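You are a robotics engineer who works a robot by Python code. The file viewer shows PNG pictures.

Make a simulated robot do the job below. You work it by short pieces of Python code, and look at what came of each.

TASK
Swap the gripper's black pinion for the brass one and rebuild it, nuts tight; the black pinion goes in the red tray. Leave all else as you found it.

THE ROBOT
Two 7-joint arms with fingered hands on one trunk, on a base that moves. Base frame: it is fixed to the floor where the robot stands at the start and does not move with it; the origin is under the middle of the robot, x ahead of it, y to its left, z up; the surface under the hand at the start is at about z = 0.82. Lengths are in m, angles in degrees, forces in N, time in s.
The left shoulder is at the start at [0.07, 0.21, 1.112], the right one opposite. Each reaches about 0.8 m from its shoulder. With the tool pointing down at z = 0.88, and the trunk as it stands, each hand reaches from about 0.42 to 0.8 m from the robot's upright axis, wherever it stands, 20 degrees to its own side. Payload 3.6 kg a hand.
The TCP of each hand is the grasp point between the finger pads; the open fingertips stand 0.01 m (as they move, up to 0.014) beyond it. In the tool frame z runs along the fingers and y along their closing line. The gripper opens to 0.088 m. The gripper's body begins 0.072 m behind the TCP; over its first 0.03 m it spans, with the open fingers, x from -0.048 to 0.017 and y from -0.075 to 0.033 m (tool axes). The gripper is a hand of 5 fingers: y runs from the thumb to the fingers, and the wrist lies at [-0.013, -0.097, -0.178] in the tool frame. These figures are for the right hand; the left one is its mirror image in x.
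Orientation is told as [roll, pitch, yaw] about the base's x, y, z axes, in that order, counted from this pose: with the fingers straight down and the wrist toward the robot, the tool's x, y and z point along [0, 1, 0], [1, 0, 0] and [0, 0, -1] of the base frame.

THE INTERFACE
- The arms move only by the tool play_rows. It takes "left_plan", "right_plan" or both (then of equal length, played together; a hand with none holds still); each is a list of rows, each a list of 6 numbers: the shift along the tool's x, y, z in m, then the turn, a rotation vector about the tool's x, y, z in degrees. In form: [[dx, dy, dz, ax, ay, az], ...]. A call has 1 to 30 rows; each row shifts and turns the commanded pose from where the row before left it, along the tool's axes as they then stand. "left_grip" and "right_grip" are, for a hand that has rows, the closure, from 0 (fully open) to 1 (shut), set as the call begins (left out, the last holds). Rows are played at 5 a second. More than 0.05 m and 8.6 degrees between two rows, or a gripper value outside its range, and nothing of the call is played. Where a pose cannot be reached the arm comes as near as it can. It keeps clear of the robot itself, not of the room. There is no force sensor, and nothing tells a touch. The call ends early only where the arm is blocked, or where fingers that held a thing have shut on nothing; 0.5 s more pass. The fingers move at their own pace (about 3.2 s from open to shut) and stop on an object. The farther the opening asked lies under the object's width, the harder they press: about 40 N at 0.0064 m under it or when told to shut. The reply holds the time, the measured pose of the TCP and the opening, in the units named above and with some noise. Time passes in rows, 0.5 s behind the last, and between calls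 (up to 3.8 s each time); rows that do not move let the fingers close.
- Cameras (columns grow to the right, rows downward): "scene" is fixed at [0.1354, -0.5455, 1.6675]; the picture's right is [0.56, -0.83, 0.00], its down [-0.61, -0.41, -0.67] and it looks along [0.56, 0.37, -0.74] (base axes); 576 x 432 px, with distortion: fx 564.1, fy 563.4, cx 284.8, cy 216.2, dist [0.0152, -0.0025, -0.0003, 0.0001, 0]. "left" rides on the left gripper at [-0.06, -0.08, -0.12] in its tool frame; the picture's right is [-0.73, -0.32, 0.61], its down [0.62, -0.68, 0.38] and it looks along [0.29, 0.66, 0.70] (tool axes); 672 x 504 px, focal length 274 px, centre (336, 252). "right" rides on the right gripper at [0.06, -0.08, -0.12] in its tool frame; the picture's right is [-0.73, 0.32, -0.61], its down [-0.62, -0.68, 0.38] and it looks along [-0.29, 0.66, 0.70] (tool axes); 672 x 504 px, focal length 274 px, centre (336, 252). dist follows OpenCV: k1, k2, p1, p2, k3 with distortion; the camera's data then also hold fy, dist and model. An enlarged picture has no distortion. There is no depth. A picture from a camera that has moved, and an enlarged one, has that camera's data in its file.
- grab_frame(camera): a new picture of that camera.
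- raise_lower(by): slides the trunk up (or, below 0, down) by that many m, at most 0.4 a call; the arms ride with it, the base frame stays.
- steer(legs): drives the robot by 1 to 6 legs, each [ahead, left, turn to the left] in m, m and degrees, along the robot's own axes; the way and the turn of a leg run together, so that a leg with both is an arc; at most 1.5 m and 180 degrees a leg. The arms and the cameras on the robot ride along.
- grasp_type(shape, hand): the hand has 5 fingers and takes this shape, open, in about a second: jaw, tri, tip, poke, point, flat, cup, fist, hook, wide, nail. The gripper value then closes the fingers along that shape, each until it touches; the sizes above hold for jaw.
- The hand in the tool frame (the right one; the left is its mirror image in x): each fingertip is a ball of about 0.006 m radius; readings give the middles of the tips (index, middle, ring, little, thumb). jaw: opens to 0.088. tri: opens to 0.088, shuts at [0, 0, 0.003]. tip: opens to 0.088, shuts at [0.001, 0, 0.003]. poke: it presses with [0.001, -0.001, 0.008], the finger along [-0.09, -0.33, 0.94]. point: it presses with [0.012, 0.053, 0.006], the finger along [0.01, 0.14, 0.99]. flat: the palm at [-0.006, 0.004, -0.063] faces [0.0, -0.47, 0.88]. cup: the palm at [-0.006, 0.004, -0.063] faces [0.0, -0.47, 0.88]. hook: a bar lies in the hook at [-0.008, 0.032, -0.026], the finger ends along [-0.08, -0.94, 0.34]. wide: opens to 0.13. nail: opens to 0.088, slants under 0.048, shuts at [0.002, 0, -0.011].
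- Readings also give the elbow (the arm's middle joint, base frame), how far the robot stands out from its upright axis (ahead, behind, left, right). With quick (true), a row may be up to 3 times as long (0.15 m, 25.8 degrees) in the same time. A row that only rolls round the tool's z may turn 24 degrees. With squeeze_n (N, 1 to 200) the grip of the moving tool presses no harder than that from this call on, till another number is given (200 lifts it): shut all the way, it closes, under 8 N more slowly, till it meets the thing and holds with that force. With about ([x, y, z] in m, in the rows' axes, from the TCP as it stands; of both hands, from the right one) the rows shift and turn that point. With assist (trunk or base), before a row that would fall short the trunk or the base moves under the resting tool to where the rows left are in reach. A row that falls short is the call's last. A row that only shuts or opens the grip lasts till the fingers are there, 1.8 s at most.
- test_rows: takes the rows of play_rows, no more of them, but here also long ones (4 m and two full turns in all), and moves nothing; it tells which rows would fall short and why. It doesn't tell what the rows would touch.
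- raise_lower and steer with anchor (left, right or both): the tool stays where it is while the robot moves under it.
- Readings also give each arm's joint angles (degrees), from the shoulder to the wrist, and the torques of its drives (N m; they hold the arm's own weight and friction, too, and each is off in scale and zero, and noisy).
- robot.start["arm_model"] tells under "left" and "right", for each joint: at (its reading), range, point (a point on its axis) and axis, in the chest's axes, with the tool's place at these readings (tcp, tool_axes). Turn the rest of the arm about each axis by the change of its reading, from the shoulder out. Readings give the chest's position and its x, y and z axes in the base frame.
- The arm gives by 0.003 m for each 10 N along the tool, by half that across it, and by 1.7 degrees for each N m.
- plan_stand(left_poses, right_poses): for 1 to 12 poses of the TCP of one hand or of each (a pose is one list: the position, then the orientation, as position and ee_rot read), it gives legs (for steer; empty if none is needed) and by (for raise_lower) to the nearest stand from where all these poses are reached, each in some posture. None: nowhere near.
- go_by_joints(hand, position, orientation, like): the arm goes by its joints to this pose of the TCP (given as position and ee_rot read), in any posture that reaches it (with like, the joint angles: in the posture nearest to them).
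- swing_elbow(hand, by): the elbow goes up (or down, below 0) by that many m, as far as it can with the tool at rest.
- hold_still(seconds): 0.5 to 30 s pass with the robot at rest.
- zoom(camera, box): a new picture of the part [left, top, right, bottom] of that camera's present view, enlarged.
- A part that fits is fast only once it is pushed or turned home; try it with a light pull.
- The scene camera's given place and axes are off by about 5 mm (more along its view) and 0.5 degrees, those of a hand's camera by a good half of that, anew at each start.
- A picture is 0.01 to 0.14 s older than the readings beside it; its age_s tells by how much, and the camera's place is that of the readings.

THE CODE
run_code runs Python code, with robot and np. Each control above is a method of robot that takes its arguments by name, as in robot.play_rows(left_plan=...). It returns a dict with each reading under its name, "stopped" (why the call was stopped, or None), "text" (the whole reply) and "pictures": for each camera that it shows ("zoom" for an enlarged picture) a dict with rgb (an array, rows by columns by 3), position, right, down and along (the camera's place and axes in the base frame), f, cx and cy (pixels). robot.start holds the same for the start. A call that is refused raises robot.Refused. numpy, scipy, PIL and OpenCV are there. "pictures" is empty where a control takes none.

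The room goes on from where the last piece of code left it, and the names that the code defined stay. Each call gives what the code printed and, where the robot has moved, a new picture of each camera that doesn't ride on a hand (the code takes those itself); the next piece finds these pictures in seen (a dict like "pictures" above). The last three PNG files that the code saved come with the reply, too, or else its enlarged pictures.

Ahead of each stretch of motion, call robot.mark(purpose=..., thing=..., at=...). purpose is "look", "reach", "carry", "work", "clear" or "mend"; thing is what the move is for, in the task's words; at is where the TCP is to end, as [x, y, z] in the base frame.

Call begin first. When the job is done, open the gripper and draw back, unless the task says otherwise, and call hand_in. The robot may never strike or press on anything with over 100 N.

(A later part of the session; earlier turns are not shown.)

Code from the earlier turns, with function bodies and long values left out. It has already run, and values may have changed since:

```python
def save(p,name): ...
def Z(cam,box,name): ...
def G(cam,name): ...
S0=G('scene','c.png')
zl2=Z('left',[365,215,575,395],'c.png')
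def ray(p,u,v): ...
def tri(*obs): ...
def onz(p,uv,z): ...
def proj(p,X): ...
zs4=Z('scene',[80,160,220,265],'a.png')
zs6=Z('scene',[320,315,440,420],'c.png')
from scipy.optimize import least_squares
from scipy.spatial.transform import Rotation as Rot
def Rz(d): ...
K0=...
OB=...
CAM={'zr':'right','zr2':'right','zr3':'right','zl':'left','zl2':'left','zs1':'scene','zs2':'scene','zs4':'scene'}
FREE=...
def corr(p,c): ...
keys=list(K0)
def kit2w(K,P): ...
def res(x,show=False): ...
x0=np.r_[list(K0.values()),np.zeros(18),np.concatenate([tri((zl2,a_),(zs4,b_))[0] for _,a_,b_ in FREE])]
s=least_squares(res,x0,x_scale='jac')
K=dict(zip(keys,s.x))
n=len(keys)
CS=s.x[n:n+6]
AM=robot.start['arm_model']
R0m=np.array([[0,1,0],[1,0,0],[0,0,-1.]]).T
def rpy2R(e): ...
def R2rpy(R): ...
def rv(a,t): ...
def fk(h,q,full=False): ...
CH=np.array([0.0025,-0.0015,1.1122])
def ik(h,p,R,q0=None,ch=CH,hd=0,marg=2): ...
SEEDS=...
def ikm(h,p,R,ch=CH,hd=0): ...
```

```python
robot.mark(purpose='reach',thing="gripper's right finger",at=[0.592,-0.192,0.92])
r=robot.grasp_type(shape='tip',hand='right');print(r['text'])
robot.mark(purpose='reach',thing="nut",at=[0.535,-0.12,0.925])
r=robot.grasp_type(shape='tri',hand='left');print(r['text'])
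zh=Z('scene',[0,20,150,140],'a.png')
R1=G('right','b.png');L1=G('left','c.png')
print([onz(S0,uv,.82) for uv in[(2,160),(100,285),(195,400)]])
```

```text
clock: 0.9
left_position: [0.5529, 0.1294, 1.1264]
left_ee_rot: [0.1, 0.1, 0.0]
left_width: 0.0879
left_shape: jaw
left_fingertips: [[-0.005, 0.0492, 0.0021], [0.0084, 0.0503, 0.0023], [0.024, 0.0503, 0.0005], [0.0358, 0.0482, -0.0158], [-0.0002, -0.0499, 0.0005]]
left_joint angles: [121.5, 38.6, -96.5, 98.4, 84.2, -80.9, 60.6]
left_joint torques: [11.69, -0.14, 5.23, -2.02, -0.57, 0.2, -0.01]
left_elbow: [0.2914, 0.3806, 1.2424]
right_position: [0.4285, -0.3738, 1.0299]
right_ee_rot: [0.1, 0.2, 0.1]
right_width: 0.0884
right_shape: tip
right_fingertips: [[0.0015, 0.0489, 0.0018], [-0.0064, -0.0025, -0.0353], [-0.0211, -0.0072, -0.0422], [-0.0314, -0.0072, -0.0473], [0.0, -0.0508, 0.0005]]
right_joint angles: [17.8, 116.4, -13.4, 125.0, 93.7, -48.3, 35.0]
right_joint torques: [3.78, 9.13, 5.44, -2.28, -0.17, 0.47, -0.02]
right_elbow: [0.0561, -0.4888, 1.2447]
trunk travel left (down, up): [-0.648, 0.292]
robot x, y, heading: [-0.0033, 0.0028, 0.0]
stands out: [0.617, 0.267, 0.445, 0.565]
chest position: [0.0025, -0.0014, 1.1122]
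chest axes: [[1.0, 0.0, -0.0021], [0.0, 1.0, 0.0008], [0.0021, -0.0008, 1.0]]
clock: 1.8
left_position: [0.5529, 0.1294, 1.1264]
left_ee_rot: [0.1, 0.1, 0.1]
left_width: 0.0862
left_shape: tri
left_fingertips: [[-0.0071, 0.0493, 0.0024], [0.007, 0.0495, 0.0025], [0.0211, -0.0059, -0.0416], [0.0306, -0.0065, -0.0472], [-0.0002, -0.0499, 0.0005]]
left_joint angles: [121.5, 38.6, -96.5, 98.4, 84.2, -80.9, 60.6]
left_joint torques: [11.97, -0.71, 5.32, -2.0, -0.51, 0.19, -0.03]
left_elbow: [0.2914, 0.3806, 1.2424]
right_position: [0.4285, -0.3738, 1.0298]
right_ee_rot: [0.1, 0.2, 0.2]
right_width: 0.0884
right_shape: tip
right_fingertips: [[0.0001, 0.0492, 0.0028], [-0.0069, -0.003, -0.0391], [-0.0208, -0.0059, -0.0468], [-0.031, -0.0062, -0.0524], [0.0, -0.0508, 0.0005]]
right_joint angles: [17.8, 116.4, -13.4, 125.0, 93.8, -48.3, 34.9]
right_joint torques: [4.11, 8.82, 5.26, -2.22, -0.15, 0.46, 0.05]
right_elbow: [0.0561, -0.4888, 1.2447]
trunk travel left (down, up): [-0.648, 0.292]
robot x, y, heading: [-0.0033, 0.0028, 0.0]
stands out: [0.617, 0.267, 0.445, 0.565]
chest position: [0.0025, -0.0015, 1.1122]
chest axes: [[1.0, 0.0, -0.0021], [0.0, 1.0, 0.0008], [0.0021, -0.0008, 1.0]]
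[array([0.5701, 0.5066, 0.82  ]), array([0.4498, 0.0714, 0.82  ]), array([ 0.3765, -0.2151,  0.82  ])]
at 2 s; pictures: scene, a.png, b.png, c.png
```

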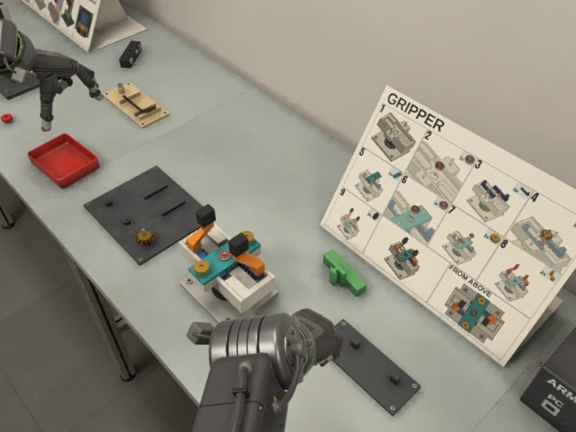

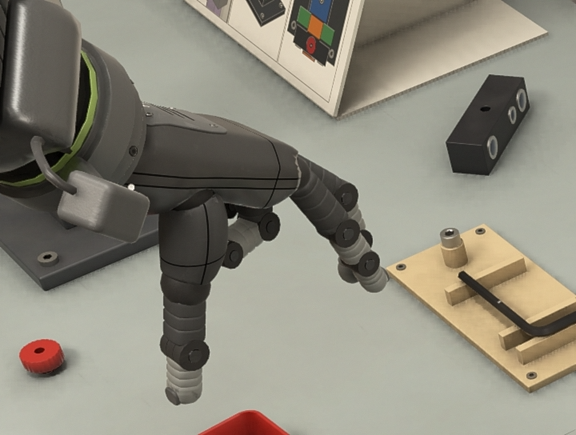

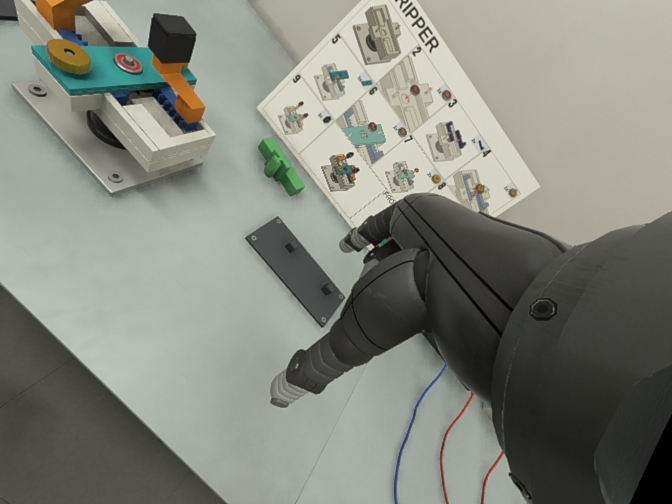

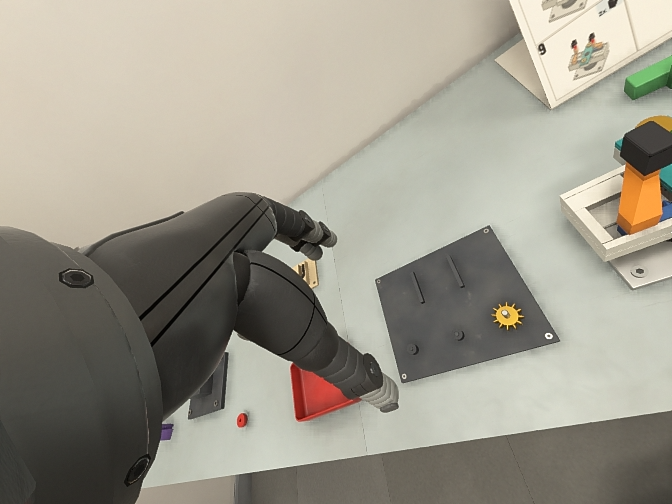

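```python
ST=r
def pose(h,r=None):
    r=r or ST
    return np.array(r[h+'_position']),rpy2R(r[h+'_ee_rot'])
pl,Rl=pose('left');zc=corr(zh,CS)
def ontool(p,uv,P,R,x):
    o,d=ray(p,*uv);o=R.T@(o-P);d=R.T@d;return o+d*(x-o[0])/d[0]
for n,uv,x in[('iMCP',(300,172),-.01),('iPIP',(344,232),-.014),('iDIP',(367,263),-.013),('itip',(377,280),-.007),('tbase',(190,205),-.004),('tMCP',(185,290),-.002),('tIP',(195,355),-.008),('ttip',(182,390),0),('rPIP',(268,222),.017),('rDIP',(232,255),.016),('cam',(105,205),-.06),('tb l',(160,235),-.004),('tb r',(226,235),-.004),('web',(232,196),-.01),('back',(230,112),-.0)]:
    print(n,ontool(zc,uv,pl,Rl,x))
for n,a_,b_ in[('iPIP',(344,232),(303,217)),('iDIP',(367,263),(322,227)),('tIP',(195,355),(373,370)),('ttip',(182,390),(388,400)),('itip',(377,280),(329,240)),('knuck',(298,168),(262,200))]:
    X,e=tri((zc,a_),(L1,b_));print(n,Rl.T@(X-pl),e)
Sc=corr(S0,CS)
for n,a_,b_ in[('board bl',(320,225),(257,108)),('green',(331,250),(273,138))]: print(n,tri((Sc,a_),(R1,b_)))
print('board',onz(Sc,(320,225),.82),onz(Sc,(503,366),.82),onz(R1,(257,108),.82),onz(L1,(553,109),.82))
o,d=ray(Sc,387,85);B=onz(Sc,(320,225),.82);B2=onz(Sc,(503,366),.82);e=(B2-B)/np.linalg.norm(B2-B);print('top',o+d*((B-o)@e)/(d@e))
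print('green',onz(Sc,(329,252),.84),onz(Sc,(362,285),.84))
```

```text
iMCP [-0.01    0.0303 -0.0652]
iPIP [-0.014   0.0399 -0.0319]
iDIP [-0.013   0.0474 -0.0112]
itip [-0.007   0.0542  0.0042]
tbase [-0.004  -0.019  -0.0742]
tMCP [-0.002  -0.0328 -0.0407]
tIP [-0.008  -0.0423 -0.0163]
ttip [ 0.    -0.049  0.001]
rPIP [ 0.017   0.0258 -0.0332]
rDIP [ 0.016   0.0036 -0.0296]
cam [-0.06   -0.0834 -0.1303]
tb l [-0.004  -0.0359 -0.0697]
tb r [-0.004  -0.0081 -0.0539]
web [-0.01   -0.0035 -0.0721]
back [ 0.      0.014  -0.0979]
iPIP [-0.0129  0.0409 -0.032 ] [0.0009, 0.0009]
iDIP [-0.0115  0.0488 -0.0107] [0.0007, 0.0007]
tIP [-0.0074 -0.0426 -0.016 ] [0.0006, 0.0006]
ttip [-0.0011 -0.0508 -0.0004] [0.0011, 0.0011]
itip [-0.0038  0.0562  0.0072] [0.0005, 0.0005]
knuck [-0.0126  0.0283 -0.0666] [0.0021, 0.0021]
board bl (array([ 0.8043, -0.1917,  0.8202]), [0.0008, 0.0008])
green (array([ 0.7429, -0.2516,  0.8439]), [0.0011, 0.0011])
board [ 0.8048 -0.1907  0.82  ] [ 0.7053 -0.6005  0.82  ] [ 0.804  -0.1925  0.82  ] [ 0.8051 -0.194   0.82  ]
top [ 0.9538 -0.2269  1.0808]
green [ 0.7401 -0.2484  0.84  ] [ 0.7073 -0.3361  0.84  ]
at 2 s; pictures: none, as the robot has not moved
```

```python
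from scipy.spatial import ConvexHull
def seg(a,b,ra,rb,n=6): return [np.r_[np.array(a)*(1-t)+np.array(b)*t,ra*(1-t)+rb*t] for t in np.linspace(0,1,n)]
def hand(h,w,shape='tip'):
    y=w/2+.006;k=(.049-y)/.043;S=[]
    xi=0 if shape=='tip' else .007
    pip=(.004+xi/2,.040-.017*k,-.031);dip=(.002+xi*.7,.047-.034*k,-.010)
    S+=seg((.008,.022,-.068),pip,.009,.008)+seg(pip,dip,.008,.0072)+seg(dip,(xi,y,.003),.0072,.006,3)
    if shape=='tri':
        pip=(-.007,.042-.015*k,-.033);dip=(-.007,.048-.034*k,-.010)
        S+=seg((-.007,.024,-.072),pip,.009,.008)+seg(pip,dip,.008,.0072)+seg(dip,(-.007,y,.003),.0072,.006,3)
    for x in ((-.007,-.022,-.036) if shape=='tip' else(-.022,-.036)):
        S+=seg((x-.002,.022,-.07),(x,.026,-.033),.009,.008)+seg((x,.026,-.033),(x,.004,-.029),.008,.0072)+seg((x,.004,-.029),(x,-.005,-.042),.0072,.006,3)
    m=(.001,-.033+.02*k,-.041);ip=(0,-.043+.033*k,-.016)
    S+=seg((.002,-.02,-.075),(.002,-.024+.008*k,-.058),.015,.015,3)+seg((.002,-.024+.008*k,-.058),m,.015,.011,3)+seg(m,ip,.011,.0085)+seg(ip,(0,-y-.001,.002),.0085,.007,3)
    for x in(.005,-.013,-.032): S+=seg((x,.02,-.074),(x,-.05,-.12),.013,.018,8)
    S+=seg((-.013,-.065,-.135),(-.013,-.097,-.178),.042,.045,3)+[np.array([.06,-.088,-.13,.02])]
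    S=np.array(S)
    if h=='left':S[:,0]*=-1
    return S
def box(u,v,z): return np.array([[a,b,c] for a in u for b in v for c in z])
def fingerparts(sg):
    k=K;P=[box((k['fu0'],k['fu1']),(-k['fv1'],-k['fv0']),(k['fz0'],k['fz1'])),
      np.r_[box((k['fu0'],k['fu1']),(-k['fv1'],-k['fv0']),(k['fz1'],)),box((-k['pu'],k['pu']),(-k['pv1'],-k['pv0']),(k['pz0'],))],
      box((-k['pu'],k['pu']),(-k['pv1'],-k['pv0']),(k['pz0'],k['dz0'])),box((-k['du'],k['du']),(-k['dv1'],-k['dv0']),(k['dz0'],k['dz1']+.002))]
    return [p*[sg,sg,1] for p in P]
base_parts=[box((-K['hu'],K['hu']),(-K['hv'],K['hv']),(-.035,K['hz'])),box((-K['a'],K['a']),(-K['b'],K['b']),(-.025,0)),box((-.064,-.032),(-.016,.016),(0,.015)),box((.064,.032),(-.016,.016),(0,.015)),box((-.2,.5),(-1,1),(-.2,-.093))]
def hull(P): return ConvexHull(P).equations
def clear(S,P,R,hulls):
    X=P+S[:,:3]@R.T
    return [float(((X@H[:,:3].T+H[:,3]).max(1)-S[:,3]).min()) for H in hulls]
Rk=Rz(K['th'])
for h,sg in(('right',1),('right',-1),('left',-1)):
    hs=[hull(p) for p in fingerparts(sg)[1:]+base_parts+(fingerparts(-1) if sg==1 else [])]
    for yaw in(0,90,-90,180):
        w=(.0164 if yaw%180==0 else .020)
        for lean in range(-90,91,15):
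            R=rpy2R([0,0,yaw])@rv([0,1,0],lean);P=np.array([sg*.024,-sg*.056,.004])-R[:,2]*.003
            c=min(min(clear(hand(h,w+d),P,R,hs)) for d in(0,.012))
            if c>-.0005:
                ok=[ikm(h,kit2w(K,P),Rk@R,CH+d)[1]<2e-3 for d in([0,0,0],[.08,0,0],[.1,.15,0])]
                print(h,sg,yaw,lean,round(c,4),ok,R[:,2].round(2))
```

```text
right 1 90 90 -0.0005 [np.False_, np.False_, np.False_] [-1.  0. -0.]
right 1 -90 -90 0.0006 [np.False_, np.False_, np.False_] [-1. -0. -0.]
right 1 -90 -75 -0.0001 [np.False_, np.False_, np.False_] [-0.97 -0.   -0.26]
right 1 180 -90 -0.0003 [np.False_, np.False_, np.False_] [ 0.  1. -0.]
right -1 0 -90 -0.0003 [np.False_, np.False_, np.False_] [ 0. -1. -0.]
right -1 90 -90 0.0006 [np.True_, np.True_, np.True_] [ 1. -0. -0.]
right -1 90 -75 -0.0001 [np.True_, np.True_, np.True_] [ 0.97 -0.   -0.26]
right -1 -90 90 -0.0005 [np.False_, np.False_, np.True_] [ 1.  0. -0.]
left -1 90 -90 -0.0003 [np.True_, np.True_, np.False_] [ 1. -0. -0.]
left -1 90 -75 -0.0005 [np.True_, np.False_, np.False_] [ 0.97 -0.   -0.26]
left -1 180 90 0.0004 [np.False_, np.False_, np.False_] [-0. -1. -0.]
at 2 s; pictures: none, as the robot has not moved
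```

```python
nms=['slant','post','pad','hous','cover','nutN','nutF','table','f','f','f','f']
for h,sg in(('right',1),('right',-1),('left',-1)):
    hs=[hull(p) for p in fingerparts(sg)[1:]+base_parts+(fingerparts(-1) if sg==1 else [])]
    for yaw in(0,90,-90,180):
        w=(.0164 if yaw%180==0 else .020)
        for lean in (-75,-60,-45,-30,-20,-10,0,10,20,30,45,60,75):
            R=rpy2R([0,0,yaw])@rv([0,1,0],lean)
            P=(np.array([sg*.0239,-sg*.059,.005]) if yaw%180==0 else np.array([sg*.025,-sg*.056,.007]))-R[:,2]*.003
            c=np.min([clear(hand(h,w+d),P,R,hs) for d in(0.002,.012)],0)
            if c.min()>-.0025:
                ok=[int(ikm(h,kit2w(K,P),Rk@R,CH+d)[1]<2e-3) for d in([0,0,0],[.08,0,0],[.1,.15,0])]
                if any(ok):print(h,sg,yaw,lean,{nms[i]:round(c[i]*1e3,1).item() for i in np.argsort(c)[:3]},ok,R[:,2].round(2))
```

```text
right 1 0 30 {'slant': -1.9, 'hous': 6.6, 'post': 11.8} [1, 1, 1] [ 0.    0.5  -0.87]
right 1 0 45 {'slant': -1.3, 'hous': 6.4, 'post': 15.7} [1, 1, 1] [ 0.    0.71 -0.71]
right 1 0 60 {'slant': -2.1, 'hous': 4.9, 'post': 18.7} [1, 1, 1] [ 0.    0.87 -0.5 ]
right 1 0 75 {'slant': -0.8, 'hous': 2.8, 'post': 21.3} [1, 1, 1] [ 0.    0.97 -0.26]
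right 1 90 10 {'slant': -1.6, 'pad': 5.9, 'nutF': 6.0} [1, 1, 1] [-0.17  0.   -0.98]
right 1 90 20 {'slant': -1.5, 'nutF': 5.5, 'cover': 6.8} [0, 1, 1] [-0.34  0.   -0.94]
right 1 90 30 {'slant': -1.5, 'nutF': 5.4, 'cover': 6.5} [0, 1, 0] [-0.5   0.   -0.87]
right -1 0 -45 {'slant': -2.1, 'pad': -1.9, 'post': 1.1} [0, 1, 0] [ 0.   -0.71 -0.71]
right -1 90 -75 {'slant': -0.9, 'cover': 4.0, 'nutN': 6.0} [1, 1, 1] [ 0.97 -0.   -0.26]
right -1 90 -60 {'slant': -1.1, 'cover': 4.4, 'nutN': 6.0} [1, 1, 1] [ 0.87 -0.   -0.5 ]
right -1 90 -45 {'slant': -0.3, 'pad': 1.9, 'cover': 4.8} [1, 1, 1] [ 0.71 -0.   -0.71]
right -1 -90 10 {'slant': -1.6, 'pad': 5.9, 'nutN': 6.0} [0, 1, 0] [ 0.17  0.   -0.98]
right -1 -90 20 {'slant': -1.5, 'nutN': 5.5, 'cover': 6.8} [0, 1, 0] [ 0.34  0.   -0.94]
right -1 -90 30 {'slant': -1.5, 'nutN': 5.4, 'cover': 6.5} [0, 1, 0] [ 0.5   0.   -0.87]
right -1 -90 45 {'slant': -1.3, 'nutN': 4.7, 'cover': 5.6} [0, 1, 0] [ 0.71  0.   -0.71]
left -1 0 -75 {'slant': -1.9, 'hous': 2.8, 'post': 20.6} [1, 1, 1] [ 0.   -0.97 -0.26]
left -1 0 -45 {'slant': -2.1, 'hous': 6.4, 'post': 13.9} [1, 1, 1] [ 0.   -0.71 -0.71]
left -1 90 -75 {'slant': -1.0, 'cover': 4.0, 'nutN': 6.0} [1, 0, 0] [ 0.97 -0.   -0.26]
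left -1 90 -45 {'slant': -0.2, 'cover': 4.8, 'hous': 8.4} [1, 0, 0] [ 0.71 -0.   -0.71]
left -1 90 -30 {'slant': -0.6, 'cover': 4.8, 'hous': 8.6} [1, 0, 0] [ 0.5  -0.   -0.87]
left -1 -90 45 {'slant': -1.3, 'pad': 1.9, 'nutN': 3.6} [1, 1, 1] [ 0.71  0.   -0.71]
left -1 -90 60 {'slant': -1.7, 'nutN': 2.7, 'cover': 4.4} [1, 1, 1] [ 0.87  0.   -0.5 ]
at 2 s; pictures: none, as the robot has not moved
```

```python
print('leg',onz(Sc,(128,378),0),onz(Sc,(8,226),0))
z6=corr(zs6,CS)
print([onz(z6,uv,.835) for uv in[(170,106),(183,94),(206,110),(192,123)]],onz(z6,(189,145),.823),onz(z6,(352,253),.835))
print([onz(z6,uv,.823) for uv in[(136,36),(431,292),(339,384)]])
def margin(h,q):
    lo,hi=np.array(AM[h]['range']).T;return float(min((q-lo).min(),(hi-q).min()))
def yawrange(h,P,ch,hd,y0):
    out=[]
    for s_ in(-1,1):
        q=SEEDS[0];y=y0;last=None
        while abs(y-y0)<170:
            q,e=ik(h,P,rpy2R([0,0,y]),q,ch,hd,5)
            if e>2e-3:break
            last=y;y+=10*s_
        out.append(last)
    return out
RF=lambda yaw,l=10:Rk@rpy2R([0,0,yaw])@rv([0,1,0],l)
import time;t=time.time()
for hd in(0,-14):
 for dx in(.08,.13):
  for dy in(-.1,-.05,0):
   for dz in(0.05,):
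    ch=CH+[dx,dy,dz];o=[]
    for P,R in((kit2w(K,(.025,-.056,.03)),RF(90)),(kit2w(K,(-.025,.056,.03)),RF(-90)),(kit2w(K,(-.025,.056,.03)),RF(90,-50)),([.60,-.378,.835],RF(90)),([.58,-.46,.835],RF(90))):
        q,e=ik('right',P,R,SEEDS[0],ch,hd);o.append(round(margin('right',q)) if e<2e-3 else None)
    print(hd,dx,dy,dz,o,yawrange('left',kit2w(K,(-.048,0,.012)),ch,hd,-40),yawrange('left',kit2w(K,(.048,0,.012)),ch,hd,-40),yawrange('left',[.64,.375,.86],ch,hd,0))
print(time.time()-t)
```

```text
leg [0.5565 0.3265 0.    ] [0.7656 1.1788 0.    ]
[array([ 0.6014, -0.3737,  0.835 ]), array([ 0.609 , -0.3755,  0.835 ]), array([ 0.6078, -0.3866,  0.835 ]), array([ 0.5995, -0.3848,  0.835 ])] [ 0.5968 -0.3862  0.823 ] [ 0.5841 -0.4627  0.835 ]
[array([ 0.6291, -0.3434,  0.823 ]), array([ 0.5927, -0.4938,  0.823 ]), array([ 0.5402, -0.4807,  0.823 ])]
0 0.08 -0.1 0.05 [23, None, 16, 15, 10] [-150, 60] [-120, 50] [-60, 100]
0 0.08 -0.05 0.05 [20, None, 16, 11, 3] [-150, 40] [-120, 30] [-70, 90]
0 0.08 0 0.05 [17, None, 12, 5, None] [-150, 20] [-110, 20] [-90, 90]
0 0.13 -0.1 0.05 [25, None, 9, 19, 14] [-170, 70] [-140, 50] [-70, 90]
0 0.13 -0.05 0.05 [23, None, 7, 15, 9] [-170, 40] [-130, 30] [-90, 80]
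0 0.13 0 0.05 [20, None, 3, 10, 2] [-160, 20] [-130, 20] [-100, 80]
-14 0.08 -0.1 0.05 [19, None, 22, 10, 3] [-170, 70] [-140, 60] [-70, 80]
-14 0.08 -0.05 0.05 [17, None, 25, 3, None] [-170, 70] [-140, 50] [-80, 70]
-14 0.08 0 0.05 [14, None, 24, None, None] [-160, 60] [-130, 40] [-90, 60]
-14 0.13 -0.1 0.05 [23, None, 16, 16, 10] [-200, -40] [-160, 60] [-80, 130]
-14 0.13 -0.05 0.05 [21, None, 18, 11, 4] [-190, 70] [-150, 60] [-90, 140]
-14 0.13 0 0.05 [18, None, 14, 6, None] [-180, 50] [-150, 50] [-100, 140]
10.843665838241577
at 2 s; pictures: none, as the robot has not moved
```

```python
for hd,dx,dy,dz in[(0,.09,-.1,0),(0,.09,-.1,.1),(0,.09,-.13,0),(-7,.09,-.13,0),(-7,.09,-.13,.08),(-7,.09,-.13,-.05),(-7,.07,-.13,0)]:
    ch=CH+[dx,dy,dz];o=[]
    for P,R in((kit2w(K,(.025,-.056,.03)),RF(90,15)),(kit2w(K,(-.025,.056,.03)),RF(90,-50)),([.604,-.38,.835],RF(90,15)),([.584,-.463,.835],RF(90,-50)),(kit2w(K,(0,0,.03)),RF(90,0))):
        q,e=ik('right',P,R,SEEDS[0],ch,hd);o.append(round(margin('right',q)) if e<2e-3 else None)
    print(hd,dx,dy,dz,o,yawrange('left',kit2w(K,(-.048,0,.012)),ch,hd,-40),yawrange('left',kit2w(K,(.048,0,.012)),ch,hd,-40),yawrange('left',[.64,.375,.86],ch,hd,0),yawrange('left',[.61,.2,.84],ch,hd,0))
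ch=CH+[.09,-.13,0]
for P,R in((kit2w(K,(.025,-.056,.03)),RF(90,15)),(kit2w(K,(-.025,.056,.03)),RF(90,-50)),([.604,-.38,.835],RF(90,15)),([.584,-.463,.835],RF(90,-50))):
    q,e=ik('right',P,R,SEEDS[0],ch,-7);F=fk('right',q,True)[2];print(q.round(),Rz(-7)@F[3]+ch,Rz(-7)@F[5]+ch)
zb=Z('scene',[470,300,576,432],'a.png')
```

```text
0 0.09 -0.1 0 [18, 17, 10, 32, 28] [-150, 60] [-120, 50] [-60, 90] [-110, 70]
0 0.09 -0.1 0.1 [22, 15, 12, 45, 32] [-160, 60] [-130, 50] [-60, 110] [-120, 100]
0 0.09 -0.13 0 [19, 17, 12, 28, 29] [-150, 80] [-120, 60] [-60, 90] [-110, 70]
-7 0.09 -0.13 0 [17, 20, 10, 32, 28] [-160, 80] [-130, 60] [-60, 80] [-110, 50]
-7 0.09 -0.13 0.08 [21, 16, 12, 42, 31] [-180, 80] [-140, 60] [-60, 110] [-120, 80]
-7 0.09 -0.13 -0.05 [14, 22, 8, 28, 25] [-150, 70] [-120, 50] [-60, 60] [-100, 40]
-7 0.07 -0.13 0 [15, 21, 8, 36, 27] [-150, 70] [-120, 60] [-50, 90] [-100, 60]
[ 91.  26. -93.  80. 124. -64. -33.] [ 0.4058 -0.4926  1.1194] [ 0.6261 -0.3001  1.1115]
[ 100.   11. -107.  117.   28.  -61.   32.] [ 0.4317 -0.4135  1.1576] [ 0.423  -0.1354  1.067 ]
[ 81.  40. -96.  66. 130. -71. -64.] [ 0.3606 -0.5525  1.0723] [ 0.6376 -0.4879  1.0035]
[ 44.  74. -67. 112.  73. -16. -65.] [ 0.1822 -0.644   1.0438] [ 0.4366 -0.5268  0.9589]
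at 2 s; pictures: a.png
```

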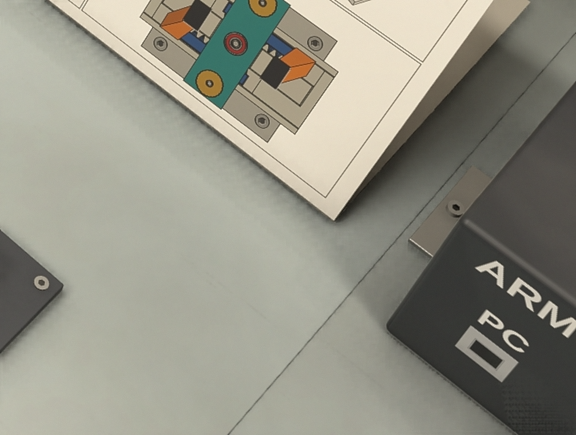

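```python
robot.mark(purpose='reach',thing="gripper's right finger",at=[0.592,-0.192,0.92])
ST=robot.steer(legs=[[0.09,-0.12,0]]);print(ST['stopped'],ST['text'])
L2=G('left','a.png');R2=G('right','b.png')
```

```text
None clock: 3.9
left_position: [0.6426, 0.0099, 1.1265]
left_ee_rot: [0.1, 0.1, 0.0]
left_width: 0.0862
left_shape: tri
left_fingertips: [[-0.0071, 0.0493, 0.0024], [0.007, 0.0495, 0.0025], [0.0215, -0.0059, -0.0457], [0.0309, -0.0073, -0.0516], [-0.0002, -0.0499, 0.0005]]
left_joint angles: [121.5, 38.6, -96.4, 98.5, 84.2, -81.0, 60.6]
left_joint torques: [11.0, -0.43, 5.25, -2.33, -0.53, 0.26, -0.06]
left_elbow: [0.384, 0.2564, 1.2435]
right_position: [0.5192, -0.4937, 1.0308]
right_ee_rot: [0.1, 0.2, 0.1]
right_width: 0.0884
right_shape: tip
right_fingertips: [[0.0001, 0.0492, 0.0028], [-0.0069, -0.003, -0.0391], [-0.0208, -0.0059, -0.0468], [-0.031, -0.0062, -0.0524], [0.0, -0.0508, 0.0005]]
right_joint angles: [17.7, 116.4, -13.3, 125.1, 93.7, -48.3, 35.1]
right_joint torques: [3.72, 8.76, 5.32, -2.42, -0.2, 0.39, 0.08]
right_elbow: [0.1458, -0.6052, 1.2469]
trunk travel left (down, up): [-0.648, 0.292]
robot x, y, heading: [0.0919, -0.1169, -0.1]
stands out: [0.617, 0.267, 0.446, 0.564]
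chest position: [0.0929, -0.1212, 1.1124]
chest axes: [[1.0, -0.0013, -0.0017], [0.0013, 1.0, 0.0004], [0.0017, -0.0004, 1.0]]
at 4 s; pictures: scene, a.png, b.png
```

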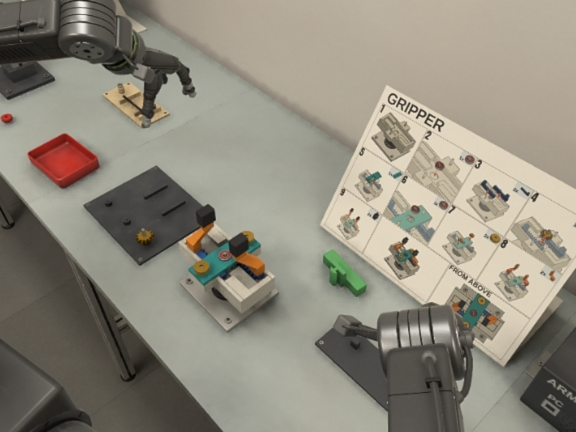

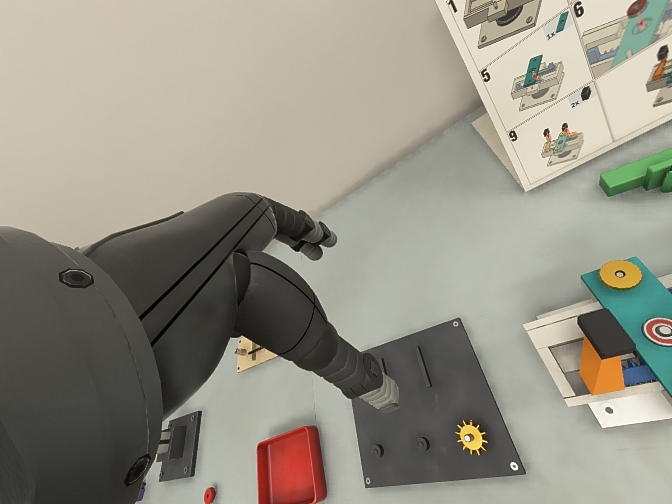

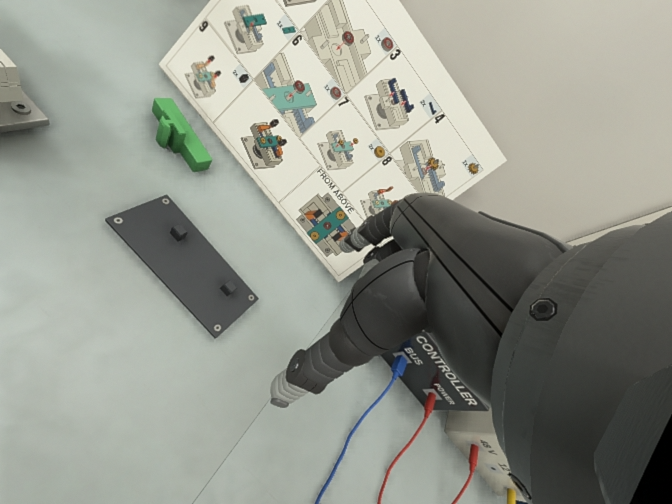

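```python
CH=np.array(ST['chest position'])
PICS={}
def ZZ(cam,box,key,name=None):
    r=robot.zoom(camera=cam,box=[int(round(b)) for b in box]);p=r['pictures']['zoom'];p['cam']=cam;PICS[key]=p
    if name:save(p,name)
    return p
ZZ('right',[85,190,285,340],'r2','a.png');ZZ('left',[520,250,672,430],'l2k','b.png');ZZ('left',[340,310,540,495],'l2m','c.png')
ZZ('scene',[170,240,290,335],'s2')
for i in range(4):
    r=robot.grab_frame(camera='right');print(r.get('right_position'),r.get('right_ee_rot'),r['pictures']['right']['position'],r['pictures']['right']['along'],r.get('clock'))
print(r['text'])
```

```text
None None [ 0.4385 -0.4343  1.151 ] [ 0.6562 -0.2887 -0.6972] None
None None [ 0.4385 -0.4343  1.151 ] [ 0.6562 -0.2887 -0.6972] None
None None [ 0.4385 -0.4343  1.151 ] [ 0.6562 -0.2887 -0.6972] None
None None [ 0.4385 -0.4343  1.151 ] [ 0.6562 -0.2887 -0.6972] None
taken
at 4 s; pictures: a.png, b.png, c.png
```

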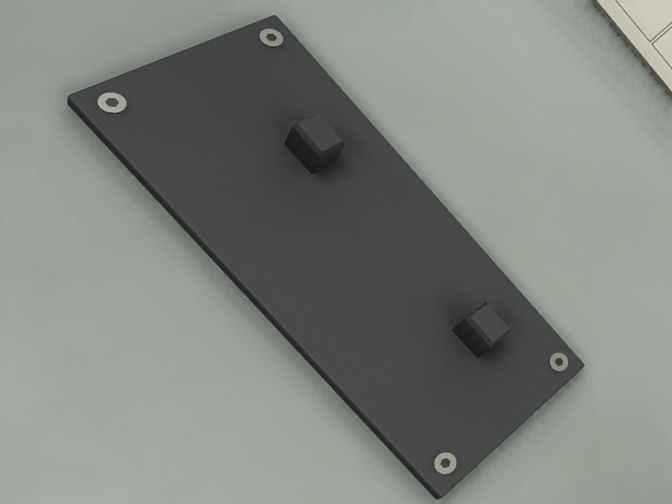

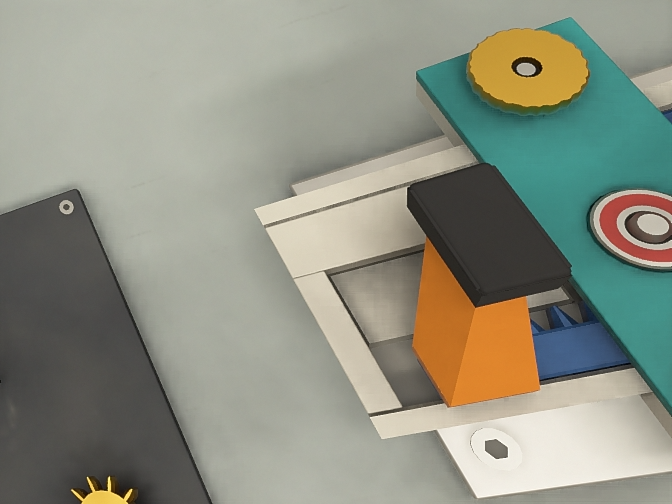

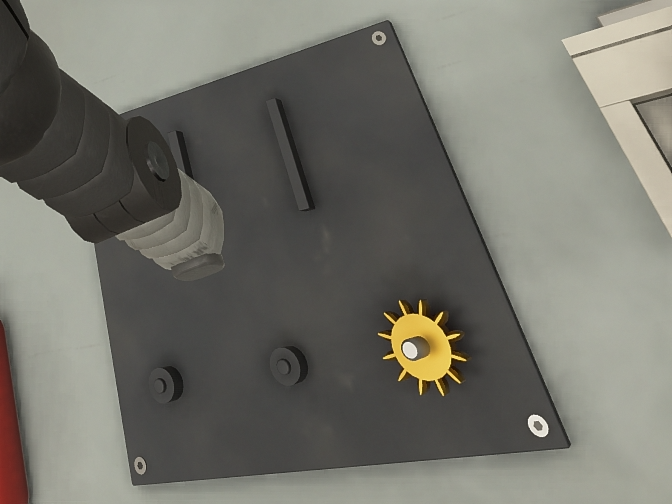

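```python
for k_,c_ in list(CAM.items())+[('zs6','scene'),('R0','right')]:
    PICS[k_]=globals()[k_];PICS[k_]['cam']=c_
OB['zl2']=[(n,*a_) for n,a_,b_ in FREE]+[('bfr',381,45)];OB['zs4']=[(n,*b_) for n,a_,b_ in FREE]
OB['zl']+=[('bfr',203,318)]
OB['l2m']=[('bfr',379,38),('bnr',538,425),('bnl',140,465),('brass',409,350),('postA',282,366),('postB',159,386),('hu,hv,hz',561,40)]
OB['l2k']=[('bfr',66,207),('hu,hv,hz',254,209),('-hu,hv,hz',381,439),('a,b,0',416,71),('a,-b,0',570,16),('n,0,hn',527,67),('0,0,hs',653,225),('-bu,bv,bz',496,449),('-fu1,fv1+sl,fz1',450,407),('-fu1,fv0+sl,fz1',540,390)]
OB['zs6']=[('pfl',136,36),('pfr',431,292),('pnr',339,384),('peg1',187,107),('peg2',353,253)]
OB['r2']=[('pfl',271,37),('pfr',559,362),('pnr',445,463),('peg1',320,132),('peg2',489,322)]
CAL={c:np.zeros(6) for c in('scene','left','right')};PT={};SHOT={}
def cc(p,c=None,sh=None):
    c=CAL[p['cam']] if c is None else c
    if sh is not None:c=c+sh
    B=np.array([p['right'],p['down'],p['along']],float).T
    U,_,V=np.linalg.svd(B);B=U@V
    q=dict(p);q['position']=np.array(p['position'])+B@c[:3];B=B@Rot.from_rotvec(c[3:]).as_matrix()
    q['right'],q['down'],q['along']=B.T;return q
def shotkey(p): return (p['cam'],)+tuple(np.round(p['position'],4))
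def bundle(verbose=True):
    global K
    keys=list(K);names=sorted({o[0] for ob in OB.values() for o in ob if ',' not in o[0]})
    for nm in names:
        if nm not in PT: PT[nm]=tri(*[(cc(PICS[k]),o[1:3]) for k,ob in OB.items() for o in ob if o[0]==nm])[0]
    shots=sorted({shotkey(PICS[k]) for k in OB if PICS[k]['cam']!='scene'});cams=list(CAL)
    code={o[0]:compile(o[0],'','eval') for ob in OB.values() for o in ob if ',' in o[0]}
    n=len(keys);m=n+18+3*len(names)
    def un(x): return dict(zip(keys,x)),dict(zip(cams,x[n:n+18].reshape(3,6))),dict(zip(names,x[n+18:m].reshape(-1,3))),dict(zip(shots,x[m:].reshape(-1,6)))
    def f(x,show=False):
        k_,C,F,SH=un(x);r=[];Rk=Rz(k_['th']);c0=np.array([k_['cx'],k_['cy'],k_['cz']])
        for nm,ob in OB.items():
            p=PICS[nm];p=cc(p,C[p['cam']],SH.get(shotkey(p)))
            for e,u,v in ob:
                X=c0+Rk@np.array(eval(code[e],{},k_)) if ',' in e else F[e]
                sg=max(1.2,.00025*p['f']/np.linalg.norm(X-p['position']))
                d=proj(p,X)-(u,v);r+=list(d/sg)
                if show and np.abs(d/sg).max()>2.2:print(nm,e,d.round(1))
        r+=[(F['bfl'][2]-F[b][2])/.0002 for b in('bnl','bnr','bfr')]+[(F['postA'][2]-F['postB'][2])/.0002,(F['peg1'][2]-F['peg2'][2])/.0002]+[(F['pfl'][2]-F[b][2])/.0002 for b in('pfr','pnr')]+[(F['pfl'][2]-F['bnl'][2])/.001]
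        for k,s_ in(('scene',1),('left',.55),('right',.55)): r+=list(C[k][:3]/(.004*s_))+list(C[k][3:]/(np.radians(.4)*s_))
        for v in SH.values(): r+=list(v[:3]/.0004)+list(v[3:]/np.radians(.07))
        return np.array(r)
    x0=np.r_[[K[k] for k in keys],np.concatenate([CAL[c] for c in cams]),np.concatenate([PT[k] for k in names]),np.concatenate([SHOT.get(k,np.zeros(6)) for k in shots])]
    s=least_squares(f,x0,x_scale='jac',loss='soft_l1',f_scale=2,max_nfev=25);f(s.x,verbose)
    K,C,F,SH=un(s.x);CAL.update(C);PT.update(F);SHOT.update(SH)
    sd=np.sqrt(np.diag(np.linalg.pinv(s.jac.T@s.jac)))
    if verbose:
        print('cost',s.cost,len(s.fun));print({k:round(float(v),4) for k,v in K.items()});print('sd',sd[:4]);print(CAL);print(PT)
bundle()
CMD={h:pose(h) for h in('left','right')}
def path(h,wps,v=.12,w=35,ease=True,start=None):
    P0,R0_=start or CMD[h];Ps=[P0]+[np.array(p,float) for p,_ in wps];Rs=[R0_]+[R for _,R in wps]
    T=[max(np.linalg.norm(Ps[i+1]-Ps[i])/v,np.degrees(Rot.from_matrix(Rs[i].T@Rs[i+1]).magnitude())/w,1e-6) for i in range(len(wps))]
    S=np.r_[0,np.cumsum(T)];n=max(1,int(np.ceil(S[-1]/.2-1e-6)))
    wt=np.ones(n)
    if ease and n>=3: wt=np.r_[.5,np.ones(n-1),.5]
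    ts=np.cumsum(wt)/wt.sum()*S[-1];out=[]
    for t in ts:
        i=min(np.searchsorted(S,t,'right')-1,len(T)-1);a=(t-S[i])/T[i]
        out.append((Ps[i]+(Ps[i+1]-Ps[i])*a,Rs[i]@Rot.from_rotvec(Rot.from_matrix(Rs[i].T@Rs[i+1]).as_rotvec()*a).as_matrix()))
    return out
def torows(h,ps):
    P,R=CMD[h];rows=[]
    for p,r_ in ps:
        rows.append([float(x) for x in np.r_[R.T@(p-P),Rot.from_matrix(R.T@r_).as_rotvec(degrees=True)]]);P,R=p,r_
    return rows
def w2k(X): return Rz(-K['th'])@(np.array(X)-[K['cx'],K['cy'],K['cz']])
def rep(h):
    P,R=pose(h);print(h,'t',ST['clock'],'pos',P,'kit',(w2k(P)*1e3).round(1),'rot',ST[h+'_ee_rot'],'err mm',((P-CMD[h][0])*1e3).round(1),'deg',Rot.from_matrix(R@CMD[h][1].T).as_rotvec(degrees=True).round(1),'w',ST[h+'_width'],'\n  q',ST[h+'_joint angles'],'tau',ST[h+'_joint torques'],'\n  tips',[ST[h+'_fingertips'][i] for i in(0,1,4)],'STOP:' if ST['stopped'] else '',ST['stopped'] or '')
LOG=[]
def play(h,ps,grip=None,quiet=False,**kw):
    global ST
    for i in range(0,len(ps),30):
        part=ps[i:i+30];a={h+'_plan':torows(h,part)}
        if grip is not None and i==0:a[h+'_grip']=float(grip)
        ST=robot.play_rows(**a,**kw);CMD[h]=part[-1];LOG.append((h,CMD[h],{k:v for k,v in ST.items() if k!='pictures'}))
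        if ST['stopped']:break
    if not quiet or ST['stopped']:rep(h)
    return not ST['stopped']
def test(h,ps):
    r=robot.test_rows(**{h+'_plan':torows(h,ps)});print(r['text'])
gw=lambda w:1-w/.088
Rk=Rz(K['th'])
RR=RF(90,15)
ps=path('right',[(kit2w(K,(.045,-.075,.055)),RR)],v=.15,w=38);print(len(ps));test('right',ps)
```

```text
zr -a,-b,0 [-0.4 -2.8]
zr2 fu0,-fv0,fz1 [ 3.  -4.7]
zr2 -du,-dv1,dz1 [-3.5 -0.1]
zr2 du,-dv1,dz1 [0.6 5.2]
zr2 -du,-dv0,dz1 [-0.  -3.8]
zs1 -du,-dv1,dz0 [2.8 0. ]
cost 84.69607587814741 282
{'cx': 0.5811, 'cy': -0.1318, 'cz': 0.9128, 'th': -13.634, 'a': 0.0618, 'b': 0.021, 'n': 0.0481, 'hn': 0.0147, 'hs': 0.0075, 'hu': 0.0369, 'hv': 0.0853, 'hz': -0.0078, 'bu': 0.0464, 'bv': 0.0563, 'bz': -0.0831, 'fu0': 0.0157, 'fu1': 0.0321, 'fv0': 0.0457, 'fv1': 0.0659, 'fz0': -0.0071, 'fz1': 0.0134, 'pu': 0.0099, 'pv0': 0.0377, 'pv1': 0.0482, 'pz0': 0.0396, 'du': 0.0131, 'dv0': 0.0345, 'dv1': 0.0512, 'dz0': 0.0538, 'dz1': 0.0782, 'sl': -0.0007}
sd [0.0019 0.0017 0.0022 0.146 ]
{'scene': array([ 0.0024, -0.0004,  0.0018,  0.001 ,  0.0031,  0.0024]), 'left': array([ 0.0011, -0.0009,  0.0034, -0.002 ,  0.0001,  0.0046]), 'right': array([-0.0002,  0.0003, -0.0011,  0.0028,  0.0018, -0.0037])}
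{'bfl': array([0.7448, 0.1962, 0.8227]), 'bfr': array([0.6992, 0.0077, 0.8227]), 'bnl': array([0.5854, 0.2356, 0.8227]), 'bnr': array([0.5396, 0.0465, 0.8227]), 'brass': array([0.5778, 0.067 , 0.8589]), 'peg1': array([ 0.6092, -0.3775,  0.826 ]), 'peg2': array([ 0.5883, -0.4624,  0.826 ]), 'pfl': array([ 0.6325, -0.3413,  0.8169]), 'pfr': array([ 0.5954, -0.4934,  0.8169]), 'pnr': array([ 0.5422, -0.4802,  0.8169]), 'postA': array([0.5936, 0.1331, 0.8346]), 'postB': array([0.61  , 0.2011, 0.8346])}
12
every row is in reach
right fingertips at the last pose, as now bent (base frame): [[0.617, -0.167, 0.966], [0.621, -0.221, 1.004], [0.636, -0.228, 1.008], [0.646, -0.231, 1.011], [0.594, -0.263, 0.967]]
at 4 s; pictures: scene
```

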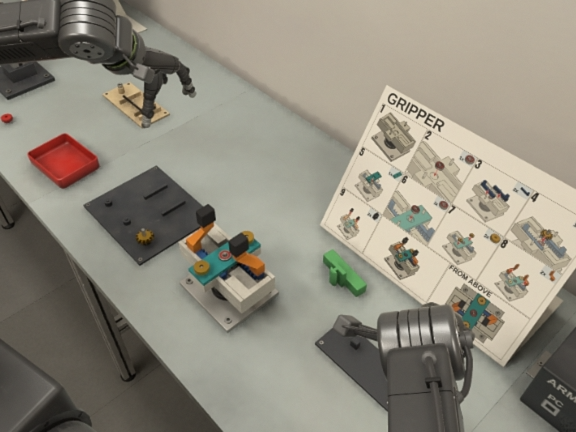

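```python
robot.mark(purpose='reach',thing="gripper's right finger",at=[float(x) for x in kit2w(K,(.025,-.056,.006))])
play('right',ps[:9],grip=gw(.036))
R3=G('right','a.png');R3['cam']='right';PICS['R3']=R3
def ZA(cam,X,half,key,name=None):
    p=robot.grab_frame(camera=cam)['pictures'][cam];p['cam']=cam;u,v=proj(cc(p),X);H,W=p['rgb'].shape[:2]
    hw=half;hh=half*.75;u=np.clip(u,hw,W-hw);v=np.clip(v,hh,H-hh)
    return ZZ(cam,[u-hw,v-hh,u+hw,v+hh],key,name)
ZA('right',kit2w(K,(0,0,0)),110,'r3','b.png')
```

```text
right t 6.3 pos [ 0.585  -0.2793  0.9815] kit [  38.6 -142.4   68.7] rot [11.6, 1.9, 59.0] err mm [-2.1 -0.7 -0.6] deg [-0.2 -0.2 -0.1] w 0.0364 
  q [-53.1, 130.6, 48.3, 102.2, 138.0, -45.7, -28.1] tau [10.61, 3.06, 5.77, -1.98, 0.29, 0.42, -0.01] 
  tips [[-0.0002, 0.0236, 0.0032], [-0.0065, -0.0027, -0.0397], [-0.0003, -0.025, 0.0018]]
at 6 s; pictures: scene, a.png, b.png
```

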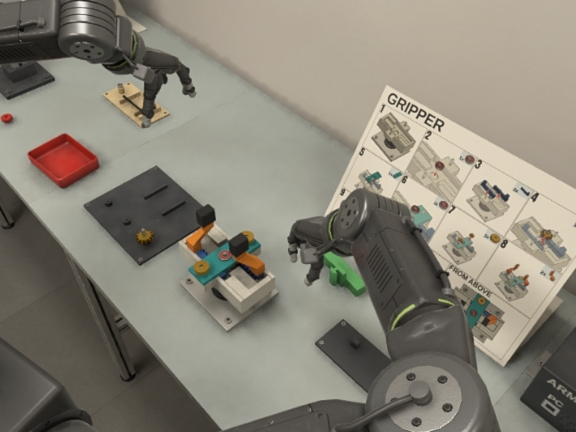

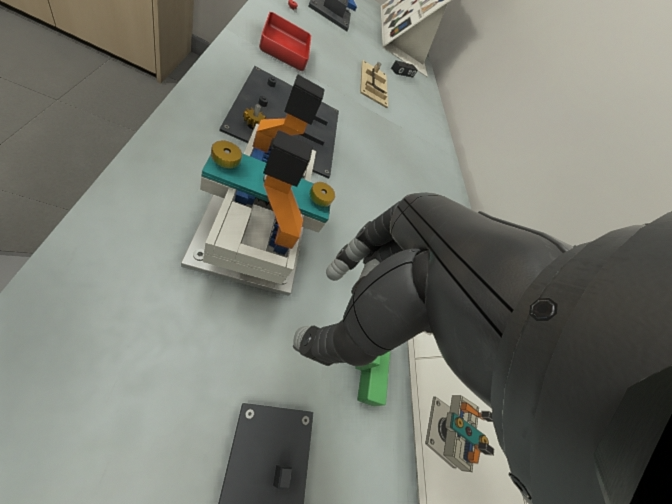

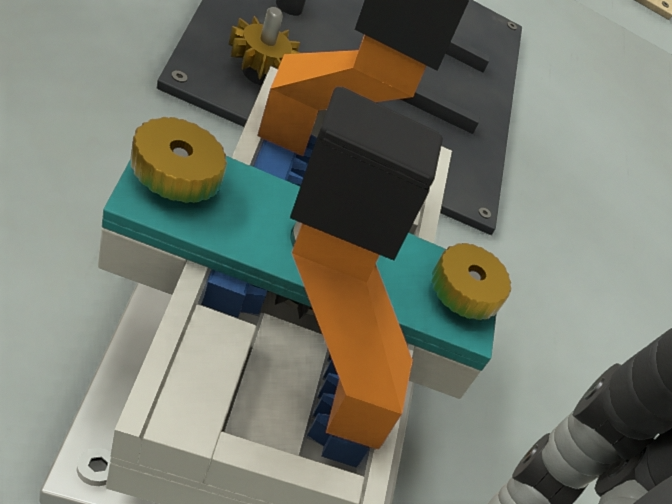

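```python
OB['r3']=[('bnr',179,76),('bfr',485,212),('bfl',512,25),('brass',274,11),('-n,0,hn',181,148),('n,0,hn',477,272),('-a,-b,0',105,207),('a,-b,0',491,358),('-hu,-hv,hz',114,431),('fu0,-fv1,fz1',344,397),('fu1,-fv1,fz1',402,414),('fu0,-fv1,fz0',325,433),('fu1,-fv1,fz0',380,450),('-pu,-pv1,pz0',294,256),('pu,-pv1,pz0',368,279),('-du,-dv1,dz0',291,218),('du,-dv1,dz0',395,256),('-bu,-bv,bz',97,464),('hu,hv,hz',451,150),('-fu1,fv0+sl,fz0',259,135),('-pu,pv0+sl,pz0',355,68),('pu,pv0+sl,pz0',414,96)]
ZZ('right',[200,385,358,504],'r3p','a.png')
ZZ('scene',[305,310,425,400],'s3p','b.png')
ZZ('scene',[265,215,361,287],'s3h','c.png')
RL=RF(90,-50)
W=[(kit2w(K,(.025,-.056,.006)),RR),(kit2w(K,(.025,-.056,.04)),RR),(np.array([.605,-.378,.9]),RR),(np.array([.605,-.378,.835]),RR),(np.array([.5,-.3,1.0]),RF(90,-20)),(kit2w(K,(-.08,.056,.05)),RL),(kit2w(K,(-.025,.056,.005)),RL),(kit2w(K,(-.025,.056,.05)),RL),(np.array([.584,-.463,.9]),RL),(np.array([.584,-.463,.835]),RL),(kit2w(K,(0,0,.1)),RF(90,0)),(kit2w(K,(0,0,0)),RF(90,0))]
test('right',W)
q=ST['right_joint angles']
for P,R in W:
    q,e=ik('right',P,R,q,CH);print(q.round(),round(e,4))
```

```text
right hand would fall short: row 1, 4, 6, 7, 8, 9, 12 (row 1: joint 1, 2 at its end (1 is at the shoulder); short by 0.007 m and 1.0 degrees; another posture of the arm reaches the last pose; with assist the robot looks for a place from which the rows are in reach)
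right fingertips at the last pose, as now bent (base frame): [[0.586, -0.108, 0.91], [0.586, -0.135, 0.953], [0.599, -0.142, 0.96], [0.609, -0.145, 0.965], [0.574, -0.155, 0.911]]
[-64. 145.  48.  95. 154. -41. -51.] 0.0873
[-64. 145.  53.  92. 152. -47. -46.] 0.0405
[-64. 134.  37.  78. 162. -62. -76.] 0.0145
[-64. 135.  30.  85. 162. -48. -79.] 0.1452
[-18. 123.  20. 136. 112. -26. -31.] 0.0001
[-64. 145.  64. 140.  27. -48.  40.] 0.3638
[-64. 145.  54. 132.  18. -38.  44.] 0.403
[-64. 145.  61. 132.  27. -42.  37.] 0.3223
[-22.  77.  12. 120.  83. -29. -73.] 0.0001
[-14.  74.  -6. 115.  81. -21. -78.] 0.0
[103.  35. -93. 100. 109. -56. -13.] 0.0
[ 88.  35. -92. 102.  96. -51. -13.] 0.0
at 6 s; pictures: scene, a.png, b.png, c.png
```

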